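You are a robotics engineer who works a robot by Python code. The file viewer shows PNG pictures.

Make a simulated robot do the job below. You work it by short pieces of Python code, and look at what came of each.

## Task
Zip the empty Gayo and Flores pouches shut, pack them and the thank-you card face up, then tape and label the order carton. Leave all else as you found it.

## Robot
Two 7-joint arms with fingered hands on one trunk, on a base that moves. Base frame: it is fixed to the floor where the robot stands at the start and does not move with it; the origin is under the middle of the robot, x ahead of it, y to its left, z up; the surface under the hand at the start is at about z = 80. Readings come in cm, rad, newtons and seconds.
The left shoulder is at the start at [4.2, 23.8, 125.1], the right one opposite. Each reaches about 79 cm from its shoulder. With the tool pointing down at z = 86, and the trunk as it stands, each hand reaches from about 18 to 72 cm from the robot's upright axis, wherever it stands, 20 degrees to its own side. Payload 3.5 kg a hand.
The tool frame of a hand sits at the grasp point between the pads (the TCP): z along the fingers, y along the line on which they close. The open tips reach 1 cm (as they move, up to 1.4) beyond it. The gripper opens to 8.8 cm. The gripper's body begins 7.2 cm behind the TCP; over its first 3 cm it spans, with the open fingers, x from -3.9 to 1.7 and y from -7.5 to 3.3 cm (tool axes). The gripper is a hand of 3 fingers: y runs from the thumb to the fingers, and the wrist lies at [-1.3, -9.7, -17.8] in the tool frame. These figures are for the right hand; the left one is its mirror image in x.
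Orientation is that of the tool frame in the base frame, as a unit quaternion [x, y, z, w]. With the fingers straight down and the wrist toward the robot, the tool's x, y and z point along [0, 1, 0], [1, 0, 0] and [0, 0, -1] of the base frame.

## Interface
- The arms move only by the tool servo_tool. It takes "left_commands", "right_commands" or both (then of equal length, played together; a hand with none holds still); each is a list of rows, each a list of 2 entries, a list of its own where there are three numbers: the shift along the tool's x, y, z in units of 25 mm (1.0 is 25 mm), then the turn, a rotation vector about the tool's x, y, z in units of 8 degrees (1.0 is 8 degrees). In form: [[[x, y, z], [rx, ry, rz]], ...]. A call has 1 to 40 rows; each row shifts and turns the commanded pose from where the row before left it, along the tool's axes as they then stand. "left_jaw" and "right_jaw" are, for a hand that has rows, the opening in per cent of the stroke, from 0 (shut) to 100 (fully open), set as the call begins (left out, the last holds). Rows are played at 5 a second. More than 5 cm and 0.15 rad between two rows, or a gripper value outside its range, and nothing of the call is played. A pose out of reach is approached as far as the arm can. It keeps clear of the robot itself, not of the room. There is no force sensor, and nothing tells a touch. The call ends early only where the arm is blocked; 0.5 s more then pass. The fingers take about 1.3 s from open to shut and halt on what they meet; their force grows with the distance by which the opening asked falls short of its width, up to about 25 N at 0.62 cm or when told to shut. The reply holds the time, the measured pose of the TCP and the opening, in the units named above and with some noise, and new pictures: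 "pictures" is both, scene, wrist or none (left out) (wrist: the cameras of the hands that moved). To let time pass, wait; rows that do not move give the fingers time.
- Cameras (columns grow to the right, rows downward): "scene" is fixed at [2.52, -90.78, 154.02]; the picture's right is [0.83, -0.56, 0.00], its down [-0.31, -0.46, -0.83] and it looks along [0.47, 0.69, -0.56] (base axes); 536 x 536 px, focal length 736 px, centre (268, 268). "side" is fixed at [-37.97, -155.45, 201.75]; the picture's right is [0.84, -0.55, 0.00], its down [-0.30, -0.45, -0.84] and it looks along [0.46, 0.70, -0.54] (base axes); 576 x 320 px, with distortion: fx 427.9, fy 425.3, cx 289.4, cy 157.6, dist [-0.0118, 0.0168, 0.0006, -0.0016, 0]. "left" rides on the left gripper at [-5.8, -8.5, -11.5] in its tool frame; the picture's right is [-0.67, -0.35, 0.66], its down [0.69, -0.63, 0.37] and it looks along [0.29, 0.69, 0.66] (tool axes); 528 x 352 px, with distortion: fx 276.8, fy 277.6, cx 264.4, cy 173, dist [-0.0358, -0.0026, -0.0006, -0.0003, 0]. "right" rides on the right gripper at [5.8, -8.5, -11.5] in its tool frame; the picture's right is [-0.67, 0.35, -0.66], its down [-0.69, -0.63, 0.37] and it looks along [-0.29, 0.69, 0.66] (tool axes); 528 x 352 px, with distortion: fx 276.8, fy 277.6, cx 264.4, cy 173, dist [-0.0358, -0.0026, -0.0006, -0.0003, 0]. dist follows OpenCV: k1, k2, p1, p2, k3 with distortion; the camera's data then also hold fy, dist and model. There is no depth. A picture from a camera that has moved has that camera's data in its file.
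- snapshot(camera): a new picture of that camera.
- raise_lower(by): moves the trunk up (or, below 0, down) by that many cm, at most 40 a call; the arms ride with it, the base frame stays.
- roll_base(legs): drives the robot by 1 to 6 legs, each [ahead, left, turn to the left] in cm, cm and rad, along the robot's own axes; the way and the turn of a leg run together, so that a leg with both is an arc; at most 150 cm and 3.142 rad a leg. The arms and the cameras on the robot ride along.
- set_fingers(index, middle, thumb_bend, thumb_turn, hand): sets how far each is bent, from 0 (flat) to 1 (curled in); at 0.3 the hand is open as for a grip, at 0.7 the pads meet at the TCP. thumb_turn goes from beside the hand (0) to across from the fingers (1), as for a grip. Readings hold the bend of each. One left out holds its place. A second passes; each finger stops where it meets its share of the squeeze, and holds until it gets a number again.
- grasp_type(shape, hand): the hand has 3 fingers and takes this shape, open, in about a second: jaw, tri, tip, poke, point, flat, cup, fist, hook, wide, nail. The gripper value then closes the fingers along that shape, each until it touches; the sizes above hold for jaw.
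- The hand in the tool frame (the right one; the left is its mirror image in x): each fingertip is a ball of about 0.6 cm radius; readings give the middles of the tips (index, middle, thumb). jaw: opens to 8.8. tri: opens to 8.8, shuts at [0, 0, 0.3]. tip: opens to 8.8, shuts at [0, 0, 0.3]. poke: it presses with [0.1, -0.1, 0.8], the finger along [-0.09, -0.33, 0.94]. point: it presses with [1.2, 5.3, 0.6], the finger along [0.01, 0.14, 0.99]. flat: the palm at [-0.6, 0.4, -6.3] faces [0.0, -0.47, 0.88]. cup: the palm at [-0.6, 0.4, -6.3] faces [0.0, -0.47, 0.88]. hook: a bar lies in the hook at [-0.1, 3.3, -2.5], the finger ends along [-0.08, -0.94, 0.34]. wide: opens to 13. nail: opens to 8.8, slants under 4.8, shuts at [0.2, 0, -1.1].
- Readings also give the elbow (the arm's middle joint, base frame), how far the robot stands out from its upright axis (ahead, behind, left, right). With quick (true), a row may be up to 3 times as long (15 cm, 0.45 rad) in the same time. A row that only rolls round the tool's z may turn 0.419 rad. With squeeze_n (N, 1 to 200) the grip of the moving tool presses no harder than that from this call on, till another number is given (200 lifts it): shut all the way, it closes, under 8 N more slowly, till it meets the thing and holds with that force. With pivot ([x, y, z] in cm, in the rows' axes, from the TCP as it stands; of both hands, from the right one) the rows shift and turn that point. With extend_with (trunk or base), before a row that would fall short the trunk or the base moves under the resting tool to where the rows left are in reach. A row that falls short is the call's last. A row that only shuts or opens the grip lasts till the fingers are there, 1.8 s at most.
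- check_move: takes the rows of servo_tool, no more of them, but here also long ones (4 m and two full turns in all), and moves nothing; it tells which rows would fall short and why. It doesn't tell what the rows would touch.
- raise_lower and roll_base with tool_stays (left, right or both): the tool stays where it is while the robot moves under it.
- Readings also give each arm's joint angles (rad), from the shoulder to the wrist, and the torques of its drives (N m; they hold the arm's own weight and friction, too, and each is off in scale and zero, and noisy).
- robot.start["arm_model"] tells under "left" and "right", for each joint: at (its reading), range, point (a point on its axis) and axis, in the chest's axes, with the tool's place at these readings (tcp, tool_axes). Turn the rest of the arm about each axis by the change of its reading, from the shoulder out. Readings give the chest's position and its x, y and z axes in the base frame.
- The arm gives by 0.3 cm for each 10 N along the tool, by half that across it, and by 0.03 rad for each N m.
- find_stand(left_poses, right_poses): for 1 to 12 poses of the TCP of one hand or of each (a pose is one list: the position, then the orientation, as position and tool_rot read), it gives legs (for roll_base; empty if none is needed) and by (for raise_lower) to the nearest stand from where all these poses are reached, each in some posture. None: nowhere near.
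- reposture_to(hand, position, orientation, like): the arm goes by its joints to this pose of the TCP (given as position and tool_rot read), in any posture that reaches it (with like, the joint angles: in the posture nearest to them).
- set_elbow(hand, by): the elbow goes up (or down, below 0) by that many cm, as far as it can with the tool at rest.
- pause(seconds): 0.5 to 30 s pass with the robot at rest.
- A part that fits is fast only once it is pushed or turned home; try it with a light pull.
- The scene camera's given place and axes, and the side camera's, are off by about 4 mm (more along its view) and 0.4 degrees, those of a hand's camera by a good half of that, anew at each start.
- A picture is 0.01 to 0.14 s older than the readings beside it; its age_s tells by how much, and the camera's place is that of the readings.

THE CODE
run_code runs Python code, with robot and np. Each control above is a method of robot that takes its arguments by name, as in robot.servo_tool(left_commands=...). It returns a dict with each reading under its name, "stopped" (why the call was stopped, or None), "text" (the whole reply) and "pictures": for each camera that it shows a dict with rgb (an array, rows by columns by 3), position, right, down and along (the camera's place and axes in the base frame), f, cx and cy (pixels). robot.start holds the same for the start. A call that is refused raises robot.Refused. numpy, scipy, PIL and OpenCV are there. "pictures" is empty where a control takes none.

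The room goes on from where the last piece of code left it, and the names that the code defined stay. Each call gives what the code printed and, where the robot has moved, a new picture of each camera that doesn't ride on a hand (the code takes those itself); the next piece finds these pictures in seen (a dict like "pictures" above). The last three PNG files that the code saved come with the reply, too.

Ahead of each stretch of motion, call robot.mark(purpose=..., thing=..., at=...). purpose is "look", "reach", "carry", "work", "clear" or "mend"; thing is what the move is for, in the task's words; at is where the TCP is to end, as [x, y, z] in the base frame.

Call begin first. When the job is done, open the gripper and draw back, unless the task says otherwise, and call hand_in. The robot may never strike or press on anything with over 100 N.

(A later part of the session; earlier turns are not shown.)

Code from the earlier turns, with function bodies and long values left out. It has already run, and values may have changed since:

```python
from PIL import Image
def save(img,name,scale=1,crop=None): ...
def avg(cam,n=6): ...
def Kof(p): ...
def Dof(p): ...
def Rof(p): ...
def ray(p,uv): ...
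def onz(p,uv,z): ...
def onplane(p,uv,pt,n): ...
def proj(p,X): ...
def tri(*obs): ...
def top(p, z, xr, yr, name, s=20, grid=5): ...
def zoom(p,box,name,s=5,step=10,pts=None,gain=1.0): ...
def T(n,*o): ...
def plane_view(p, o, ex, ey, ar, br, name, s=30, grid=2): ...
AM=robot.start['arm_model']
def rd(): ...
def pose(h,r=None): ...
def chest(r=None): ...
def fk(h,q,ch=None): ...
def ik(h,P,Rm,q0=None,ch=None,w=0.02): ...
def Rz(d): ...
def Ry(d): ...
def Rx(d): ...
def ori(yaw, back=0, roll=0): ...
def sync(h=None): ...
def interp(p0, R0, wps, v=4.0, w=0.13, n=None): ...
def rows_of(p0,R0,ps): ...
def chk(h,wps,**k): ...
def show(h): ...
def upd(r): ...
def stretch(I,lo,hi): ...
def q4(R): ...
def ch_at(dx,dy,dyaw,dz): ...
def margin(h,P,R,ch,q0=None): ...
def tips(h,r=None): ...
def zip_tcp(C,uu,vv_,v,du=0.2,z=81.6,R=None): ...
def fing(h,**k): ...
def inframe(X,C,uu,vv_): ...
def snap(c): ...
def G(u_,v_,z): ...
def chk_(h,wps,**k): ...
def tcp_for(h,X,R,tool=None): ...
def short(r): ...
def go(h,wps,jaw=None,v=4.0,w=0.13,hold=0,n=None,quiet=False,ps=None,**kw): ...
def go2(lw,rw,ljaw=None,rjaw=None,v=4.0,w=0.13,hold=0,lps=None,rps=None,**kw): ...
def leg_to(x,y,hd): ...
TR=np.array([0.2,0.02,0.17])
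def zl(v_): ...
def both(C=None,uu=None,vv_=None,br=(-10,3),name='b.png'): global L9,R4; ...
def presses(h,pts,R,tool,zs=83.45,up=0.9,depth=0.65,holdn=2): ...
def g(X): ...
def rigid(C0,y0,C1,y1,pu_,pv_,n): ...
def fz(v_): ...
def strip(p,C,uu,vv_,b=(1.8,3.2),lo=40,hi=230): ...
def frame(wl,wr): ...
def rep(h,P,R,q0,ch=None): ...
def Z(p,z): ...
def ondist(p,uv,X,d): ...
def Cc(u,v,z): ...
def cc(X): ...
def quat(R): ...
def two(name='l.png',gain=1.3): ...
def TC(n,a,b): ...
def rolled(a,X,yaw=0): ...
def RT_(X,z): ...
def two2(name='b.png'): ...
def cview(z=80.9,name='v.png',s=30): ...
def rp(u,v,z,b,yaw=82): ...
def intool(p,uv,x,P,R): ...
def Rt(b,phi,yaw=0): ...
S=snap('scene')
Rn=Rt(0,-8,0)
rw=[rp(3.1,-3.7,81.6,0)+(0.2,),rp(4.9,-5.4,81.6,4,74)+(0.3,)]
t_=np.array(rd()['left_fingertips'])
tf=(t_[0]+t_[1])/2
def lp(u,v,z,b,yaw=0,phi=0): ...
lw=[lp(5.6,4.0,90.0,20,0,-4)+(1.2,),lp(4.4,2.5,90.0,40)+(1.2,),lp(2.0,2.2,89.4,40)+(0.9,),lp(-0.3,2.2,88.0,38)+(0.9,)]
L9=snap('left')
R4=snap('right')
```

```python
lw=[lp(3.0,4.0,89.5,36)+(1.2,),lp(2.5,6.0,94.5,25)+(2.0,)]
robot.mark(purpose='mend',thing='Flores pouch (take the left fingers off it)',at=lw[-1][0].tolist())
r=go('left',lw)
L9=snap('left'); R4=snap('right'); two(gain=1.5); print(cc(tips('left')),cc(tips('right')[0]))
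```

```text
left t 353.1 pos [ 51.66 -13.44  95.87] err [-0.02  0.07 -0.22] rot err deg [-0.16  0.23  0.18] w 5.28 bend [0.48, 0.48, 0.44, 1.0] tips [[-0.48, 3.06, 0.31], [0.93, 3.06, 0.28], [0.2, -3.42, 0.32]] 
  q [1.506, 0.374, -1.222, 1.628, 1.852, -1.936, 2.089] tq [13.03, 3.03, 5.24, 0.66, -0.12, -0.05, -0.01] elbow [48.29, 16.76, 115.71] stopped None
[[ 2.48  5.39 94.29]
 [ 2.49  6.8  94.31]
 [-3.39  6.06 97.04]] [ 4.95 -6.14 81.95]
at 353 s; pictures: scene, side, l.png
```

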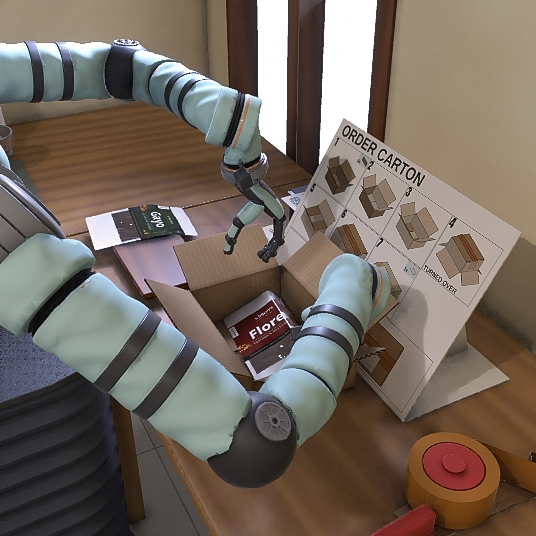

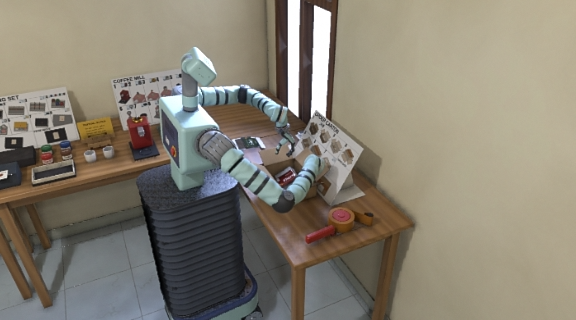

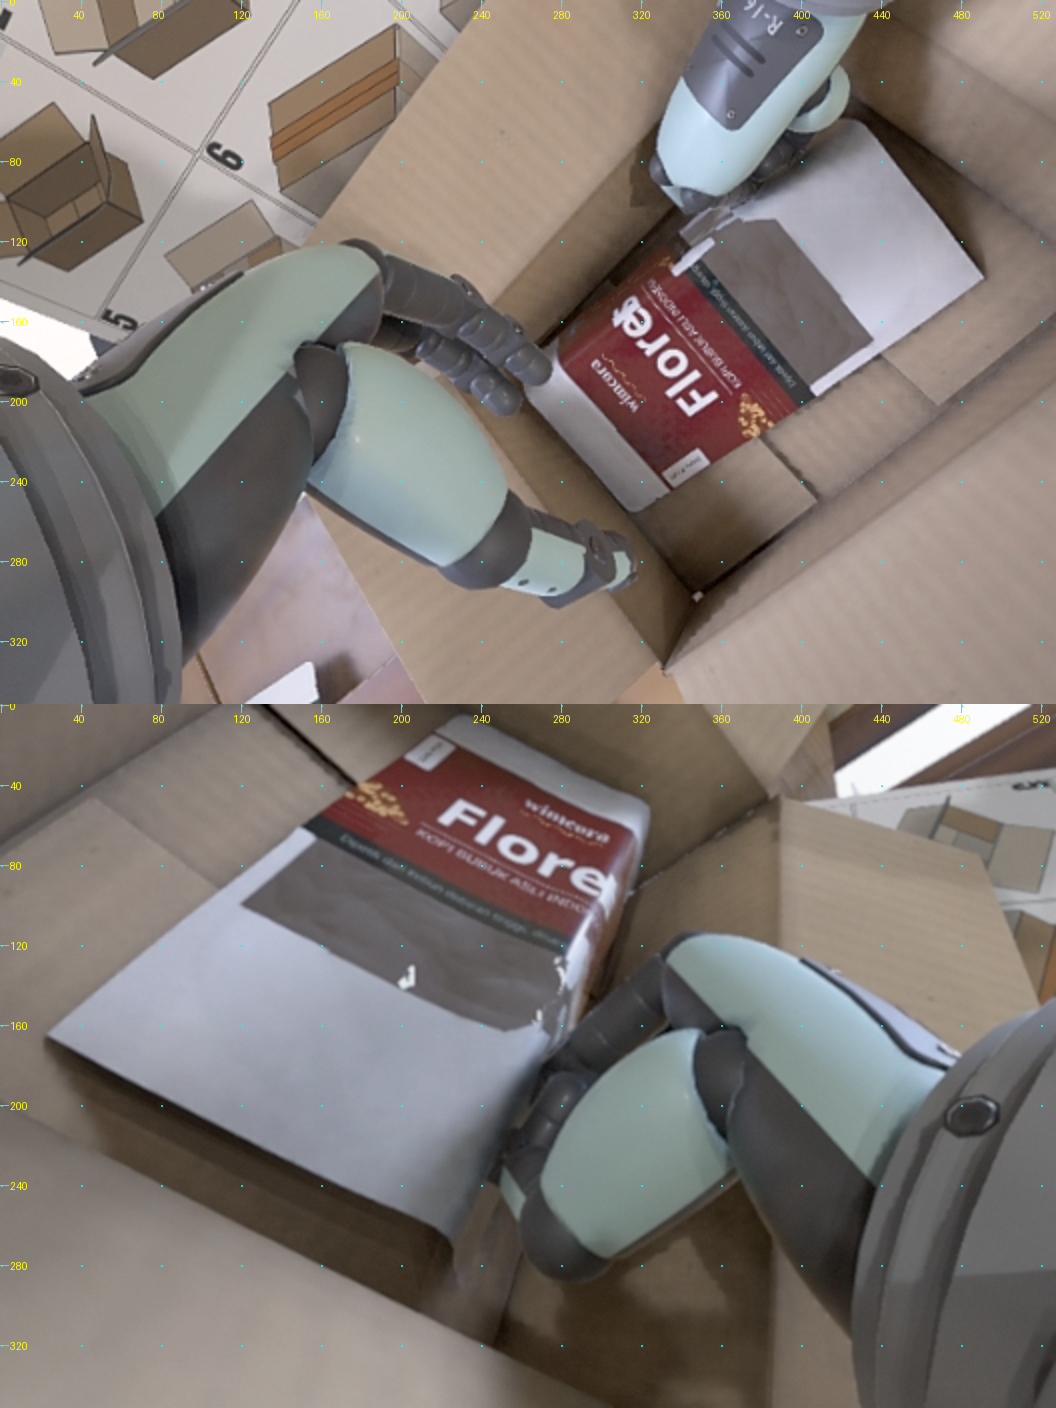

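```python
L9=snap('left'); R4=snap('right')
two()
S=avg('scene',3)
save(S['rgb'],'s.png',2)
show('left'); show('right')
print(tips('left'),tips('right'))
```

```text
left t 353.1 pos [ 51.66 -13.44  95.87] err [-0.02  0.07 -0.22] rot err deg [-0.16  0.23  0.18] w 5.28 bend [0.48, 0.48, 0.44, 1.0] tips [[-0.48, 3.06, 0.31], [0.93, 3.06, 0.28], [0.2, -3.42, 0.32]] 
  q [1.506, 0.374, -1.222, 1.628, 1.852, -1.936, 2.089] tq [13.03, 3.03, 5.24, 0.66, -0.12, -0.05, -0.01] elbow [48.29, 16.76, 115.71] stopped None
right t 353.1 pos [ 55.53 -25.45  81.78] err [ 0.18 -0.1   0.01] rot err deg [ 0.14 -0.24 -0.22] w 0.01 bend [0.74, 0.92, 1.0, 1.0] tips [[0.24, -0.68, -0.13], [-0.87, -0.33, -3.9], [0.36, -0.34, -3.4]] 
  q [0.627, 0.806, -0.628, 1.653, 1.73, -1.389, -0.367] tq [8.91, 3.42, 6.71, 3.56, 0.44, 0.18, 0.01] elbow [29.21, -47.97, 100.69] stopped None
[[ 54.21 -14.27  94.29]
 [ 54.41 -12.87  94.31]
 [ 48.48 -12.82  97.04]] [[ 55.11 -26.03  81.95]
 [ 56.33 -25.76  85.7 ]
 [ 55.14 -25.46  85.19]]
at 357 s; pictures: l.png, s.png
```

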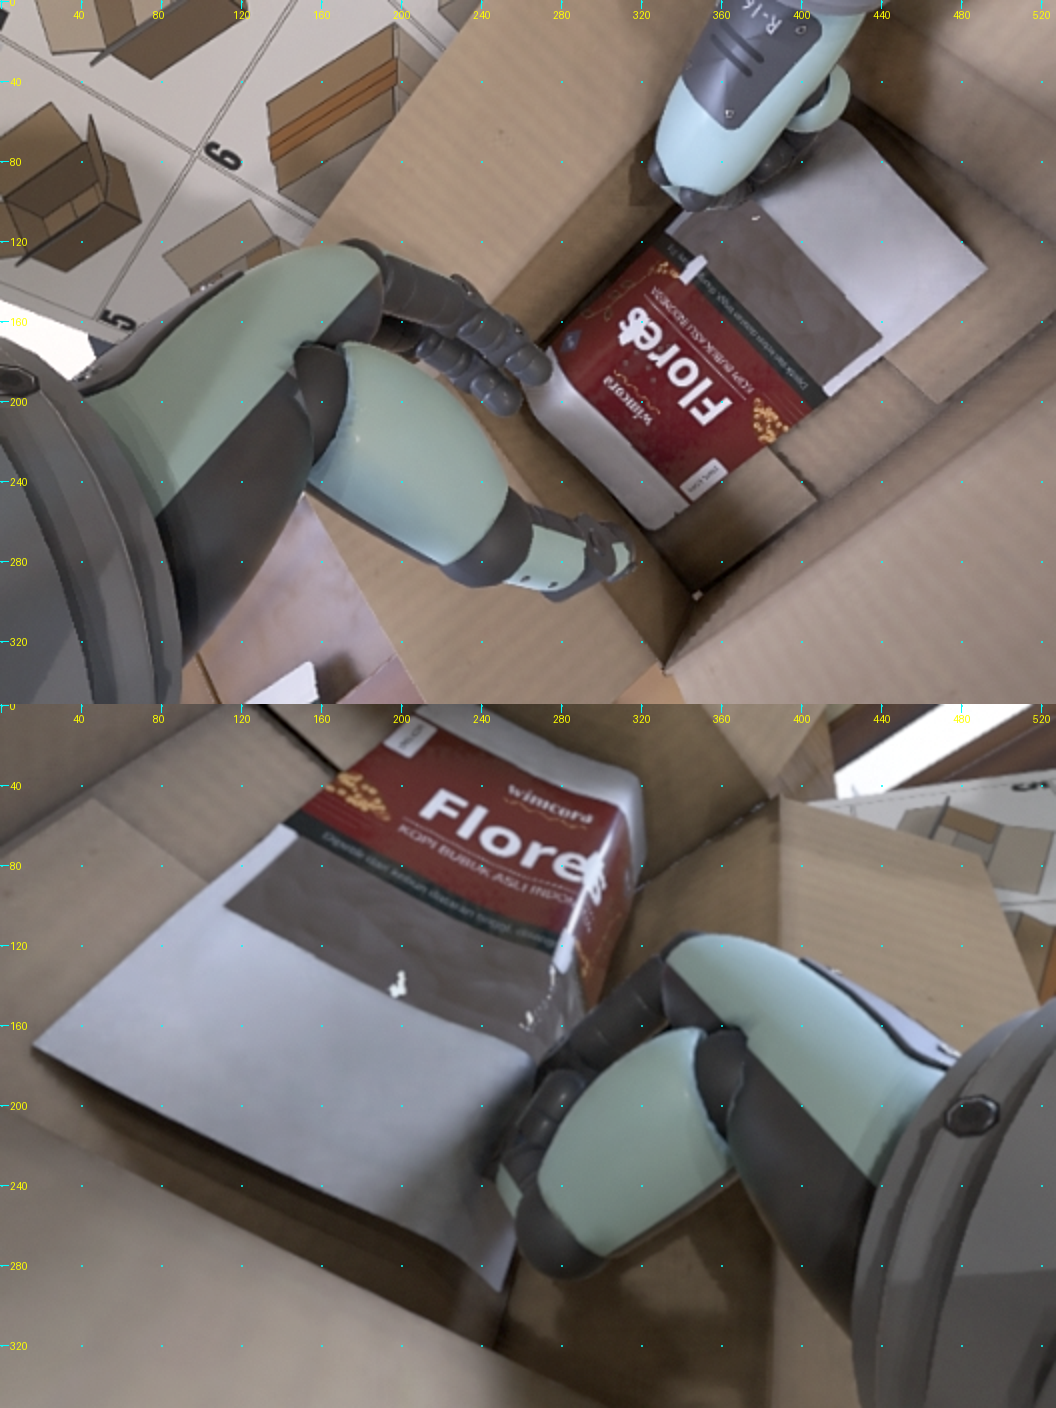

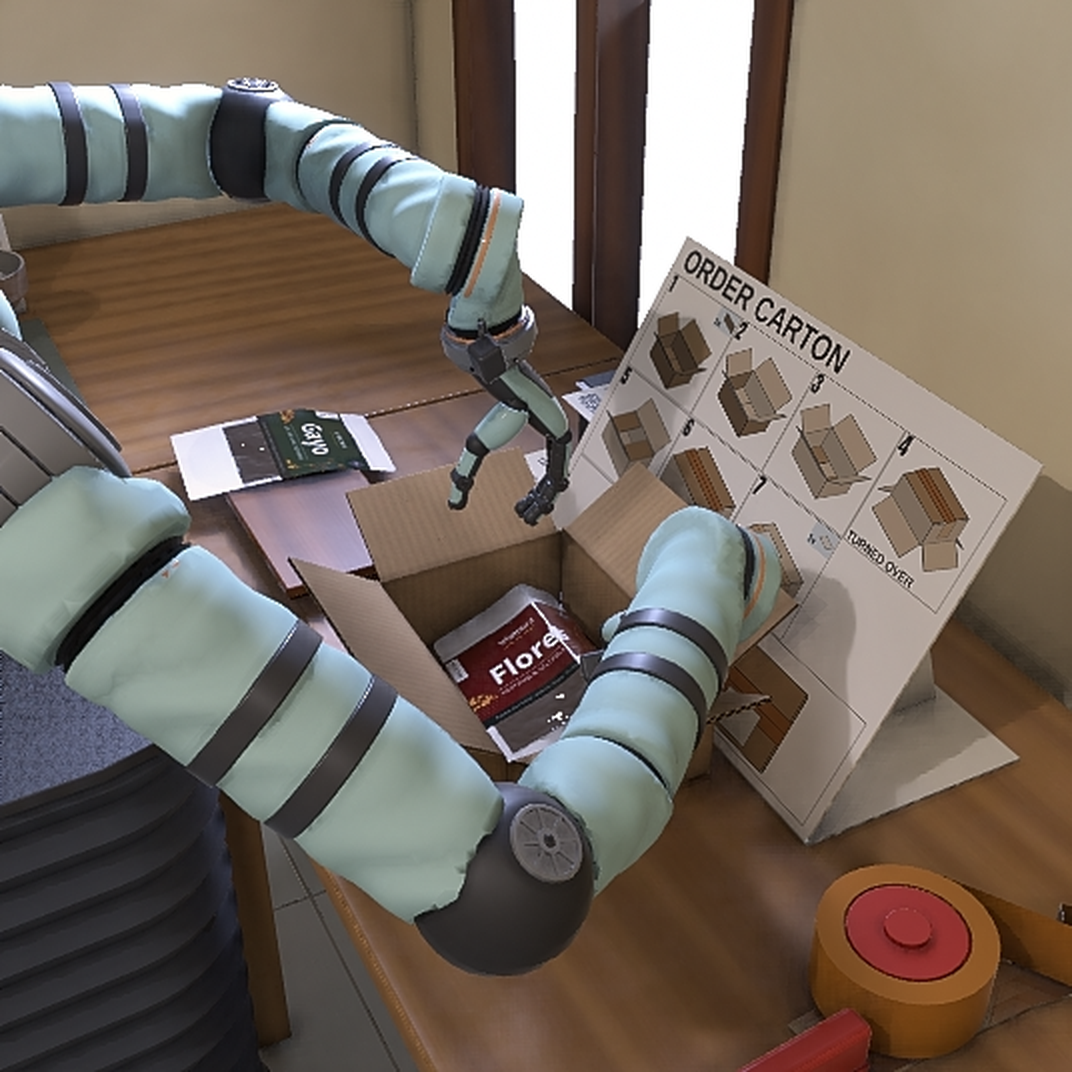

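```python
L9=avg('left',5); R4=avg('right',5)
tr=tips('right')
zoom(R4,(200,90,380,310),'a.png',s=6,step=20,pts=tr,gain=1.7)
zoom(L9,(290,40,450,180),'b.png',s=7,step=20,pts=tr,gain=1.7)
S=avg('scene',5)
zoom(S,(200,270,340,400),'c.png',s=8,step=10,pts=tr,gain=1.3)
print(cc(tr[0]))
```

```text
[ 4.95 -6.14 81.95]
at 357 s; pictures: a.png, b.png, c.png
```

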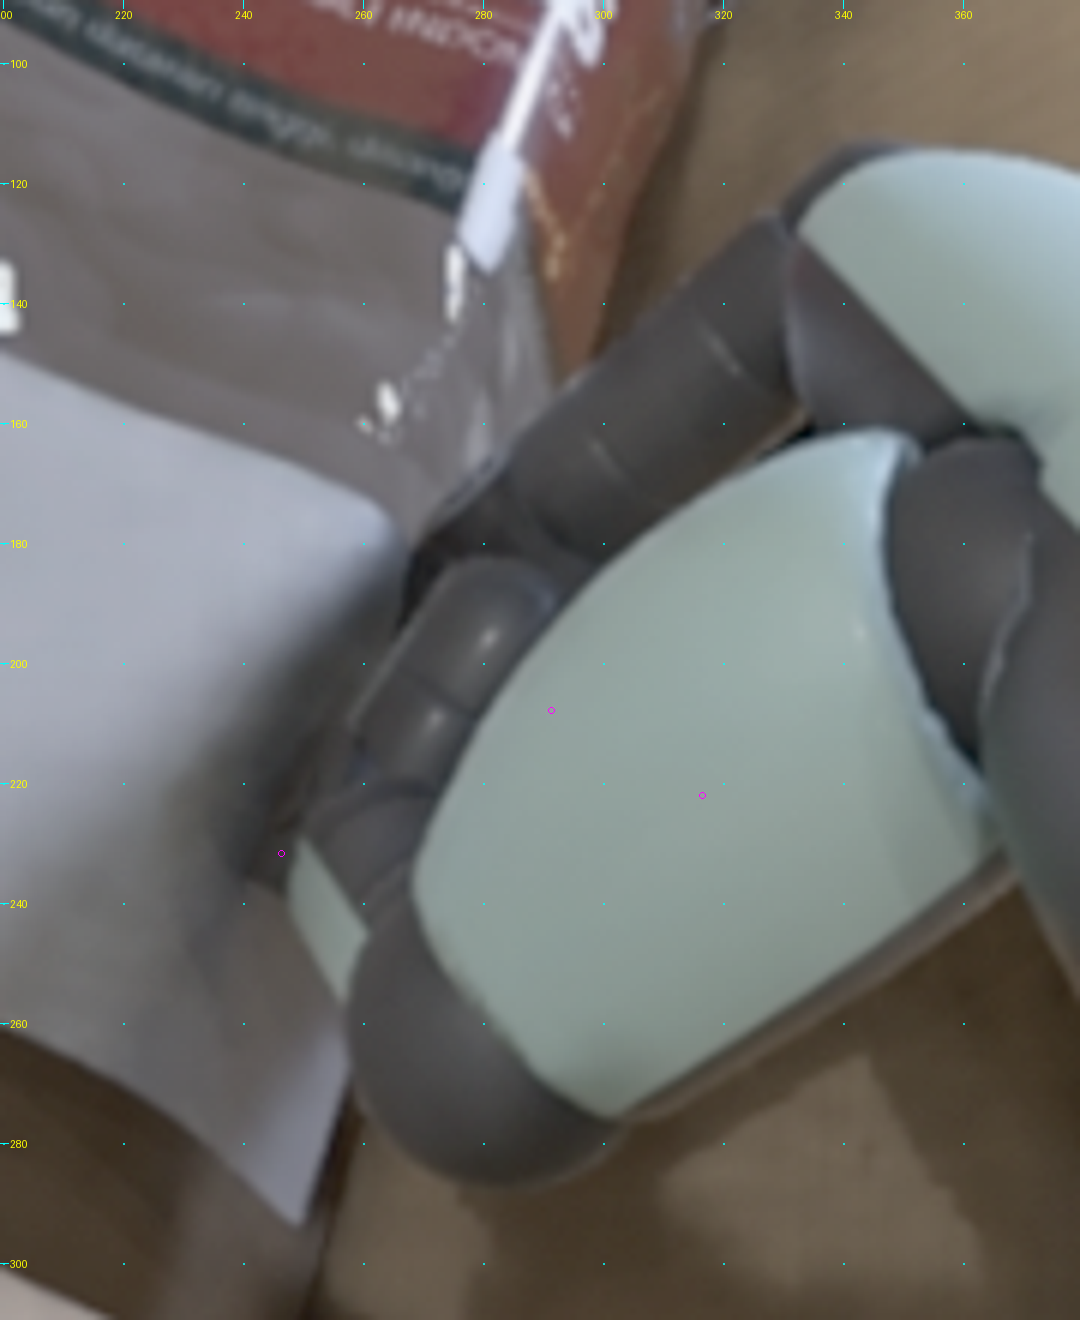

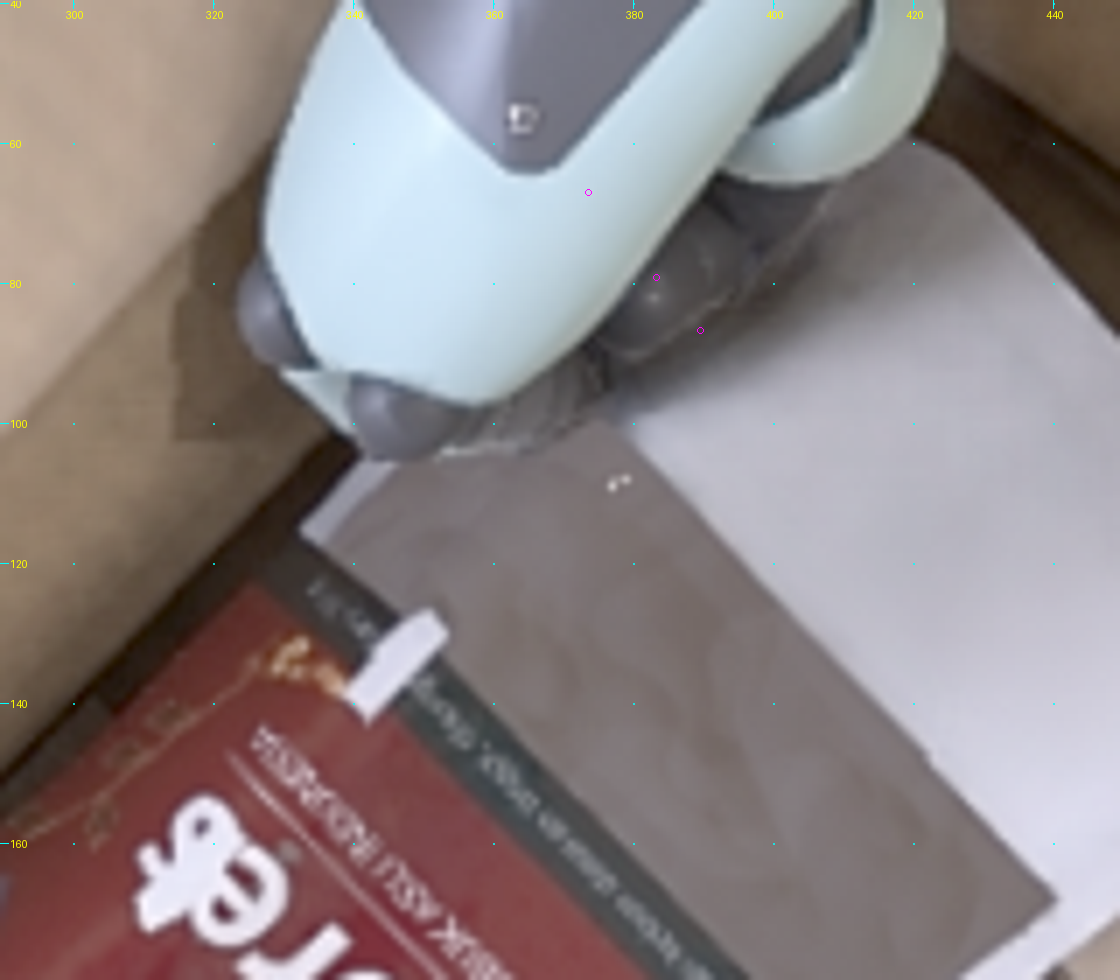

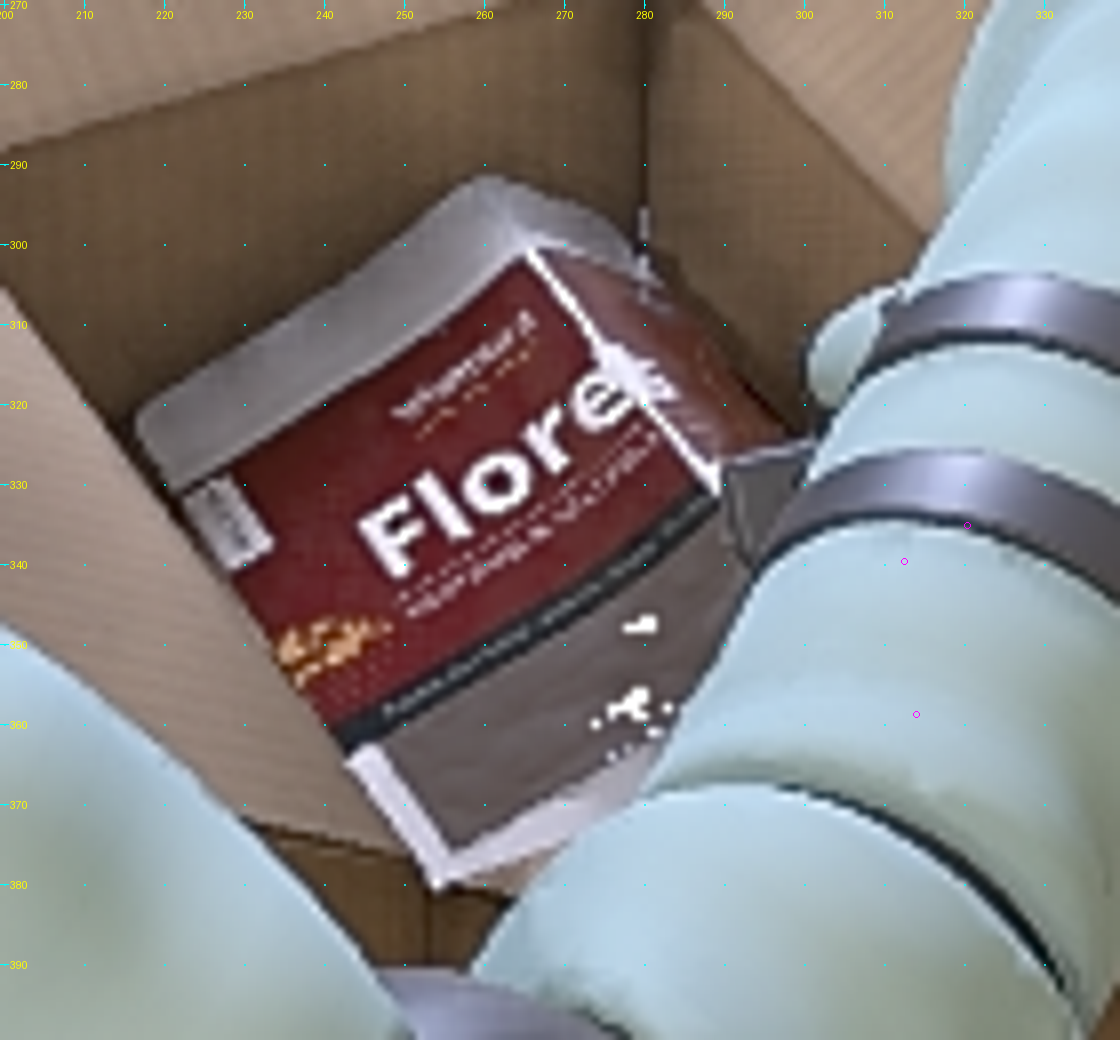

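```python
TC('near-bottom corner',(493,134),(17,170))
TC('win near-bottom',(440,168),(113,101))
TC('ridge band',(349,130),(279,124))
TC('ridge e',(322,162),(296,88))
TC('label near-top',(347,250),(196,8)) 
TC('band near',(414,200),(141,60))
for z in (80.9,81.5,82.5): print(z,cc(onz(R4,(249,293),z)), cc(onz(L9,(333,115),z)), cc(onz(L9,(326,122),z)), cc(onz(S,(301,325),z-0.55)))
cview()
print(tf, TR)
```

```text
near-bottom corner [-4.37 -8.85 81.07] [0.19 0.19]
win near-bottom [-3.73 -3.93 81.11] [0.21 0.21]
ridge band [ 3.66 -0.58 84.21] [0.4 0.4]
ridge e [ 3.51  3.15 84.27] [0.13 0.13]
label near-top [-4.38  7.85 80.09] [0.43 0.43]
band near [-4.38 -0.36 80.68] [0.14 0.14]
80.9 [ 7.  -8.5 80.9] [ 7.37 -0.71 80.9 ] [ 7.37  0.31 80.9 ] [ 8.12  3.55 80.35]
81.5 [ 6.59 -8.68 81.5 ] [ 7.16 -0.69 81.5 ] [ 7.16  0.3  81.5 ] [ 7.74  2.89 80.95]
82.5 [ 5.92 -8.97 82.5 ] [ 6.8  -0.67 82.5 ] [ 6.81  0.3  82.5 ] [ 7.11  1.79 81.95]
[0.2  3.05 0.33] [0.2  0.02 0.17]
at 357 s; pictures: v.png
```

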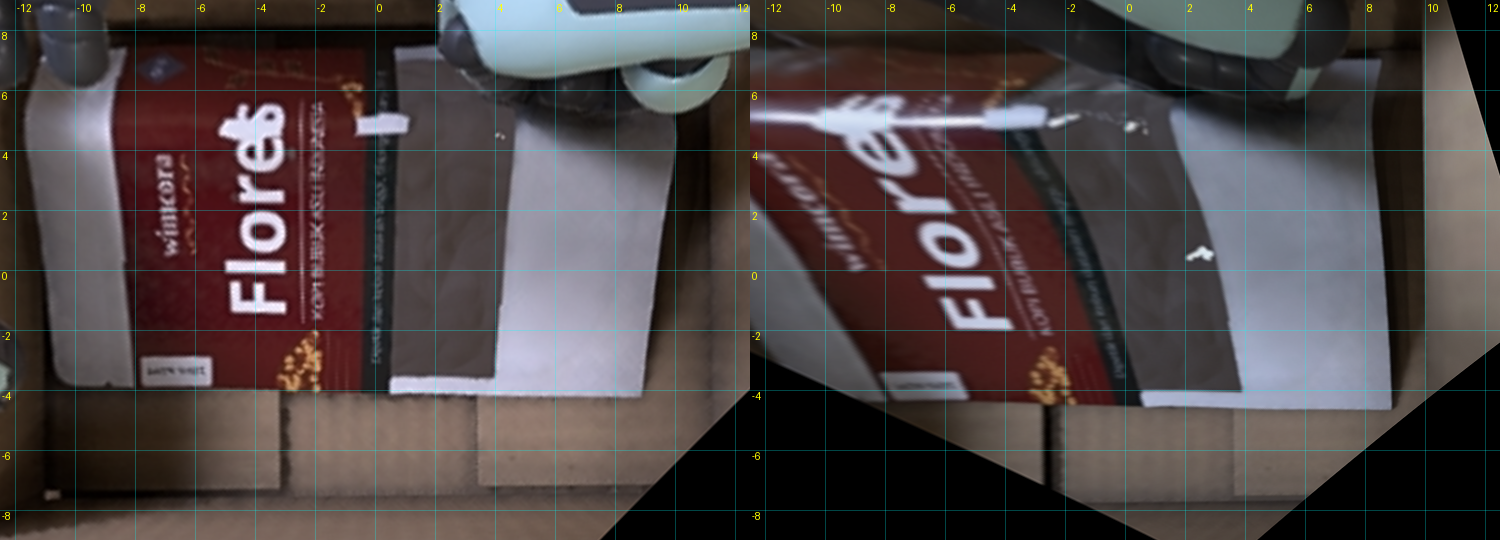

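```python
q0=np.array(rd()['left_joint angles'])
for yw in (-30,-50,-70,-90):
    R_=Rt(0,0,yw)
    print(yw,rep('left',Cc(-1.3,0,81.6),R_,q0)[1])
    print('   ',rep('left',Cc(-4.3,0,81.6),R_,q0)[1])
    print('   ',chk_('left',[(Cc(-1.3,1,88),R_),(Cc(-1.3,0,81.6),R_),(Cc(-4.3,0,81.6),R_)]))
print(np.array(AM['left']['range']))
```

```text
-30 e 0.0 q [ 1.29  0.25 -1.55  1.63  0.87 -1.31  1.71] marg 0.65 elbow [ 46.  15. 107.] wrist [ 43. -12.  99.]
    e 0.0 q [ 1.28  0.24 -1.58  1.73  0.86 -1.4   1.82] marg 0.64 elbow [ 46.  15. 107.] wrist [ 40. -12.  99.]
    every row is in reach
-50 e 0.0 q [ 1.26  0.31 -1.51  1.62  0.92 -1.02  1.18] marg 0.71 elbow [ 46.  17. 107.] wrist [ 46. -10.  99.]
    e 0.0 q [ 1.25  0.32 -1.54  1.72  0.87 -1.1   1.3 ] marg 0.72 elbow [ 46.  18. 107.] wrist [ 43. -10.  99.]
    every row is in reach
-70 e 0.0 q [ 1.19  0.32 -1.39  1.53  1.2  -0.89  0.48] marg 0.73 elbow [ 45.  18. 105.] wrist [49. -9. 99.]
    e 0.0 q [ 1.2   0.35 -1.46  1.65  1.1  -0.91  0.65] marg 0.75 elbow [ 45.  19. 106.] wrist [46. -9. 99.]
    every row is in reach
-90 e 0.0 q [ 1.03  0.23 -1.12  1.39  1.52 -1.15 -0.18] marg 0.63 elbow [ 43.  17. 101.] wrist [ 52. -10.  99.]
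    e 0.0 q [ 1.03  0.28 -1.19  1.52  1.46 -1.11 -0.06] marg 0.68 elbow [ 43.  19. 101.] wrist [49. -9. 99.]
    every row is in reach
[[-1.15  2.97]
 [-0.4   2.57]
 [-2.57  2.57]
 [ 0.03  2.51]
 [-2.86  2.86]
 [-2.86  2.86]
 [-3.    3.  ]]
at 357 s; pictures: scene, side
```

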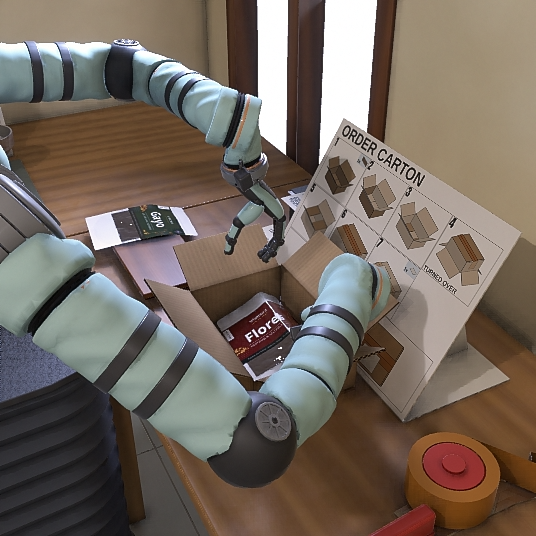

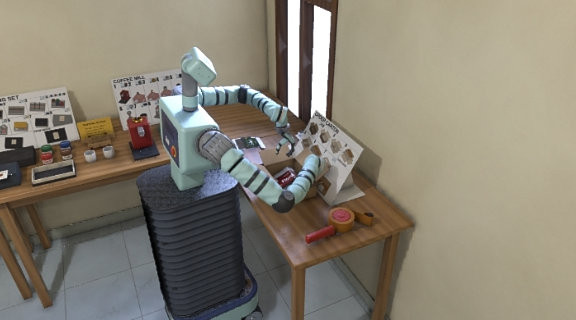

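```python
Rp=Rt(0,0,-80)
robot.mark(purpose='mend',thing='Flores pouch',at=list(map(float,Cc(-1.0,0,81.6))))
go('left',[(Cc(-1.0,1.0,88),Rp,3.0),(Cc(-1.0,0,83.5),Rp,2.0),(Cc(-1.0,0,81.65),Rp,0.7)],jaw=85)
print([cc(t) for t in tips('left')])
L9=snap('left'); R4=snap('right'); two()
```

```text
left t 360.8 pos [ 49.88 -19.17  81.73] err [-0.16 -0.02  0.08] rot err deg [ 0.11  0.46 -0.01] w 7.52 bend [0.36, 0.37, 0.35, 0.99] tips [[-0.47, 4.31, 0.28], [0.93, 4.29, 0.36], [0.26, -4.47, 0.29]] 
  q [0.997, 0.239, -1.108, 1.464, 1.351, -1.147, 0.084] tq [9.14, 1.48, 2.41, 2.41, 0.08, -0.1, 0.09] elbow [41.92, 18.13, 100.41] stopped None
[array([-0.87, -4.37, 81.44]), array([ 0.51, -4.11, 81.35]), array([-1.67,  4.4 , 81.45])]
at 361 s; pictures: scene, side, l.png
```

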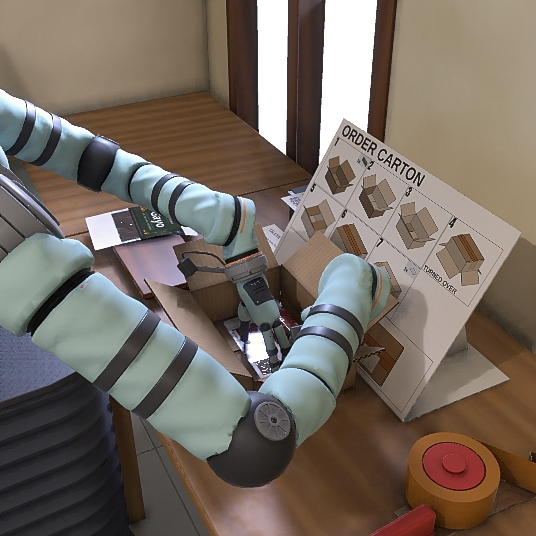

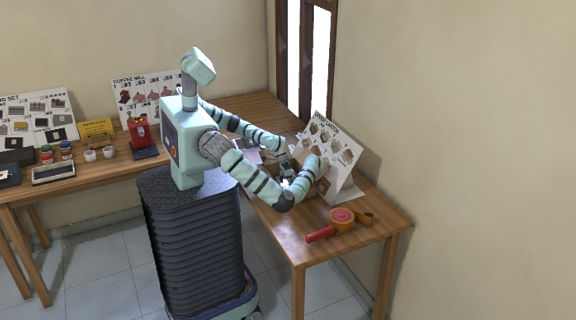

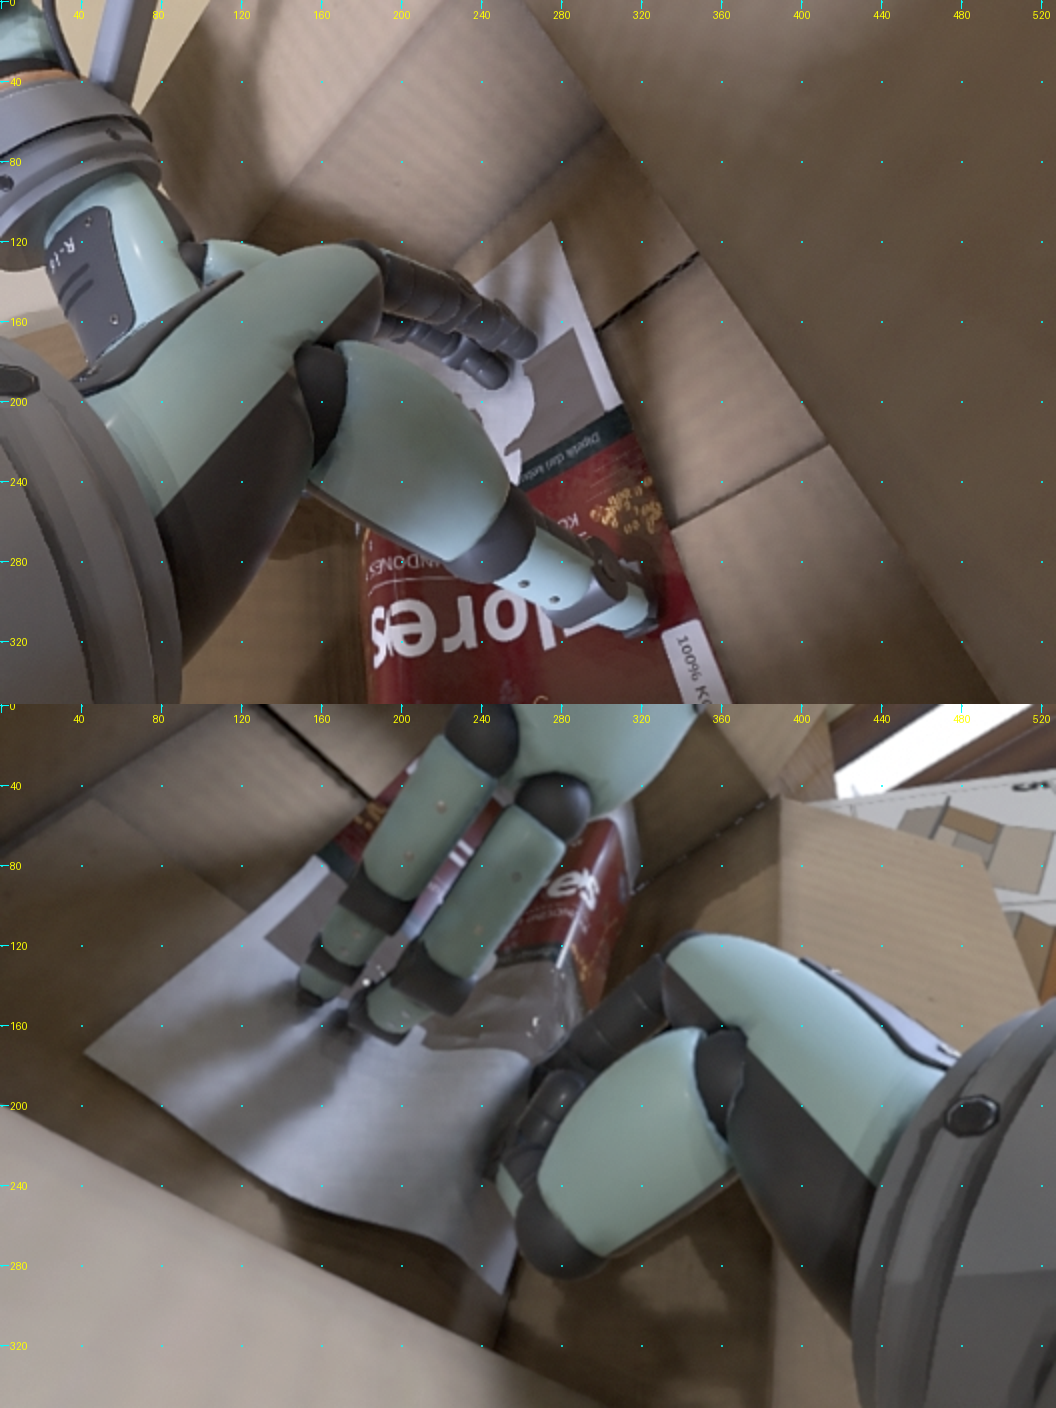

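```python
robot.mark(purpose='mend',thing='Flores pouch',at=list(map(float,Cc(-4.6,0,81.55))))
go('left',[(Cc(-1.3,0,81.55),Rp,0.4),(Cc(-4.6,0,81.55),Rp,0.55)])
print([cc(t) for t in tips('left')], cc(tips('right')[0])); show('right')
L9=snap('left'); R4=snap('right'); two()
```

```text
left t 363.0 pos [ 46.47 -18.57  81.7 ] err [0.   0.09 0.15] rot err deg [-0.    0.11 -0.01] w 7.53 bend [0.37, 0.35, 0.36, 0.98] tips [[-0.47, 4.31, 0.28], [1.01, 4.52, 0.29], [0.03, -4.32, 0.37]] 
  q [0.949, 0.271, -1.141, 1.611, 1.258, -1.171, 0.213] tq [8.32, 0.92, 1.61, 2.29, 0.36, -0.35, 0.05] elbow [41.15, 19.29, 99.54] stopped None
[array([-4.33, -4.23, 81.42]), array([-2.83, -4.18, 81.41]), array([-5.33,  4.35, 81.33])] [ 5.06 -5.46 81.51]
right t 363.0 pos [ 55.49 -25.43  81.78] err [ 0.14 -0.08  0.01] rot err deg [ 0.18 -0.02 -0.21] w 0.01 bend [0.71, 0.93, 1.0, 1.0] tips [[0.19, 0.03, 0.27], [-0.8, -0.35, -3.99], [0.55, -0.33, -3.36]] 
  q [0.627, 0.805, -0.628, 1.651, 1.728, -1.388, -0.368] tq [10.05, 3.78, 8.06, 2.83, -0.06, 0.32, 0.03] elbow [28.99, -47.99, 100.8] stopped None
at 363 s; pictures: scene, side, l.png
```

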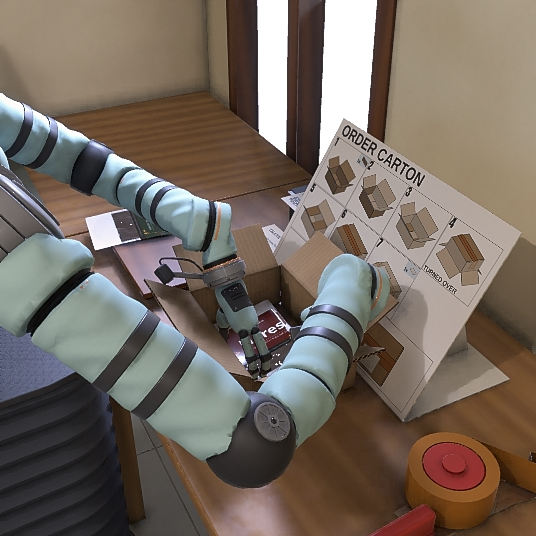

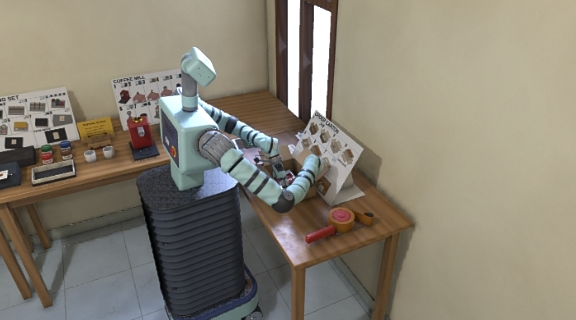

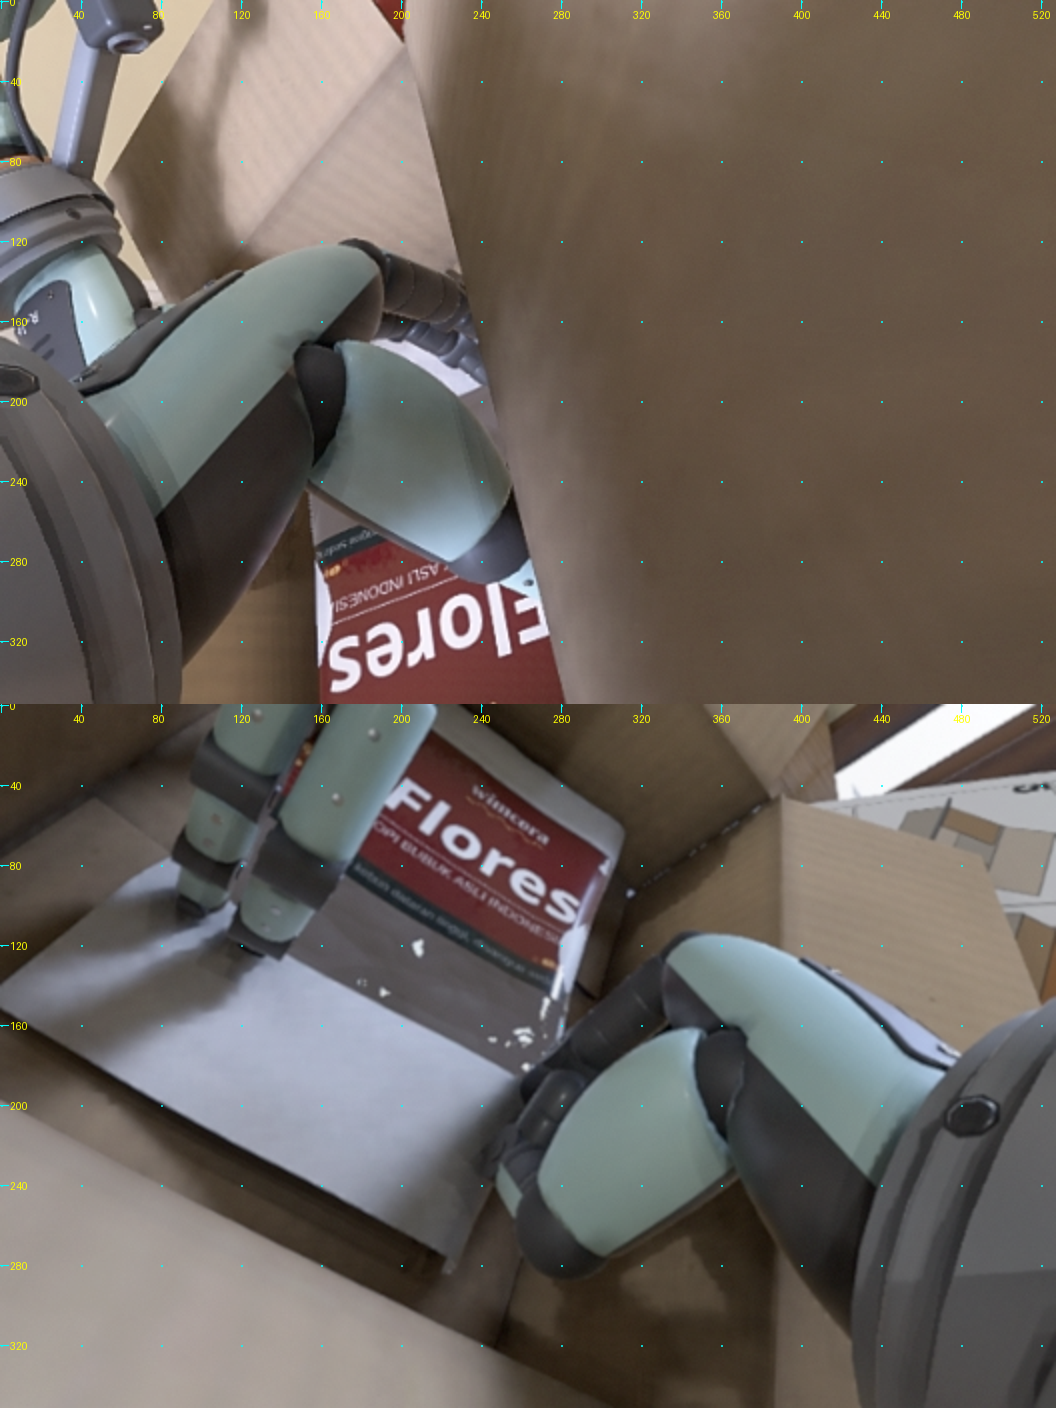

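```python
R4=avg('right',5); S=avg('scene',5)
tr=tips('right')
zoom(R4,(180,40,340,310),'a.png',s=5,step=20,pts=tr[:1],gain=1.8)
zoom(S,(200,270,340,400),'c.png',s=8,step=10,pts=tr[:1],gain=1.3)
print(cc(R4['position']),cc(S['position']))
for uv in [(222,275),(224,283),(2,152),(310,63)]:
    print(uv,[np.round(cc(onz(R4,uv,z)),1) for z in (80.8,82,83)])
```

```text
[ -1.74 -12.22  93.9 ] [-38.49 -77.36 154.02]
(222, 275) [array([ 5.2, -8.2, 80.8]), array([ 4.5, -8.6, 82. ]), array([ 4. , -8.9, 83. ])]
(224, 283) [array([ 5.4, -8.5, 80.8]), array([ 4.8, -8.9, 82. ]), array([ 4.2, -9.2, 83. ])]
(2, 152) [array([-5.5, -8.5, 80.8]), array([-5.1, -8.8, 82. ]), array([-4.9, -9.1, 83. ])]
(310, 63) [array([ 5.7, 14.1, 80.8]), array([ 5. , 11.7, 82. ]), array([ 4.4,  9.7, 83. ])]
at 365 s; pictures: a.png, c.png
```

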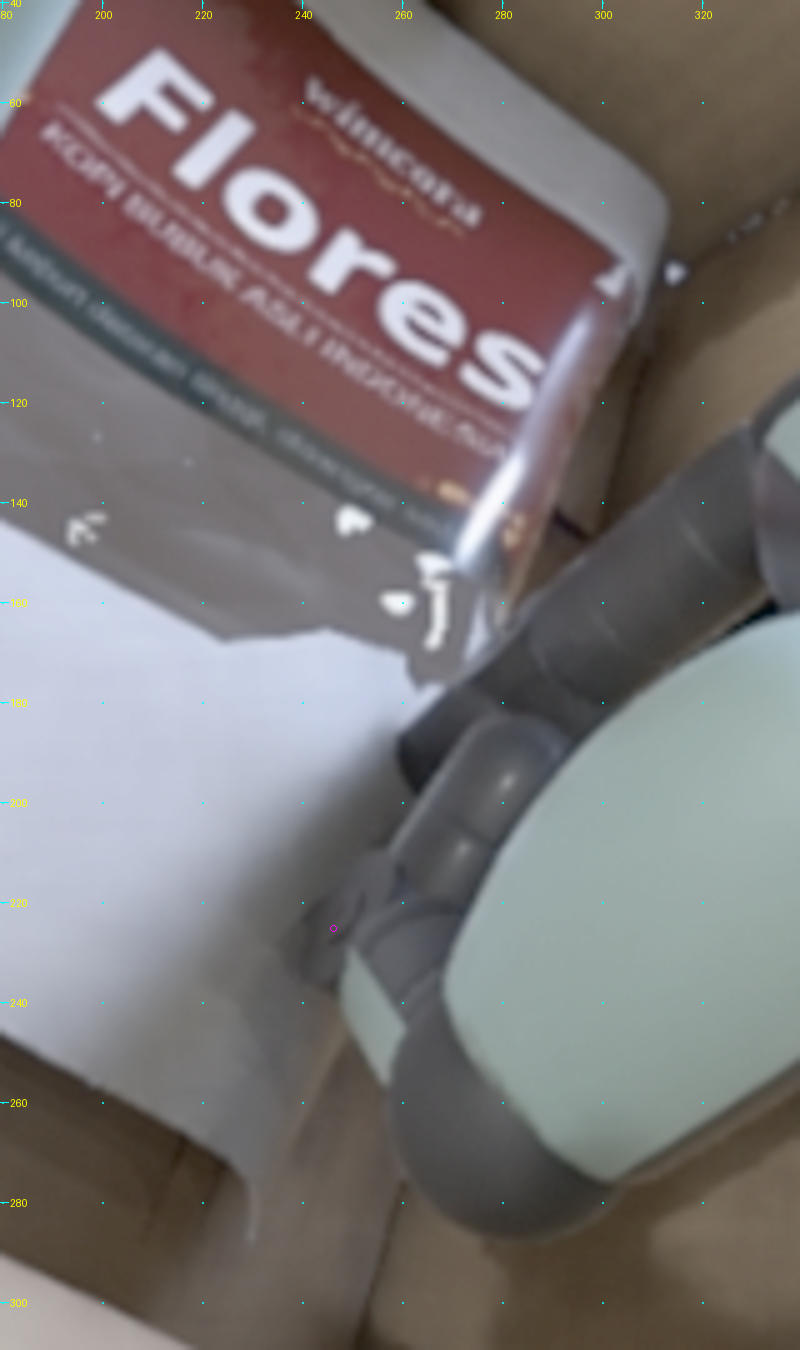

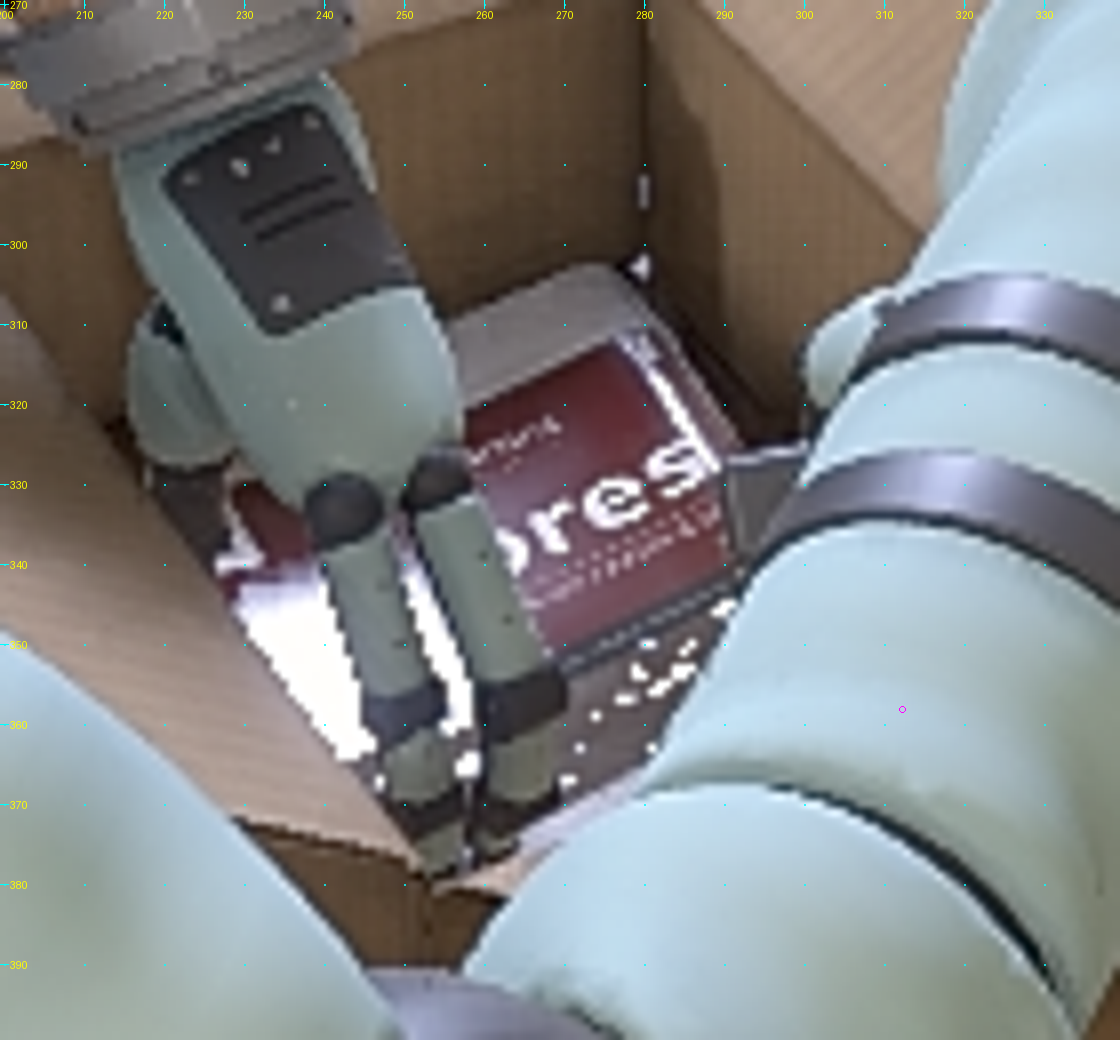

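```python
J=Image.new('RGB',(1500,1400))
for i in range(6):
    p=snap('right'); r=rd()
    print(r['time_s'],r['right_fingertips'][0],r['right_bend'])
    J.paste(zoom(p,(200,160,300,300),None,s=5,step=20,gain=1.8,pts=tips('right',r)[:1]),((i%3)*500,(i//3)*700))
J.save('a.png')
```

```text
363.0 [0.19, 0.03, 0.27] [0.71, 0.93, 1.0, 1.0]
363.0 [0.19, 0.03, 0.27] [0.71, 0.93, 1.0, 1.0]
363.0 [0.19, 0.03, 0.27] [0.71, 0.93, 1.0, 1.0]
363.0 [0.19, 0.03, 0.27] [0.71, 0.93, 1.0, 1.0]
363.0 [0.19, 0.03, 0.27] [0.71, 0.93, 1.0, 1.0]
363.0 [0.19, 0.03, 0.27] [0.71, 0.93, 1.0, 1.0]
at 365 s; pictures: a.png
```

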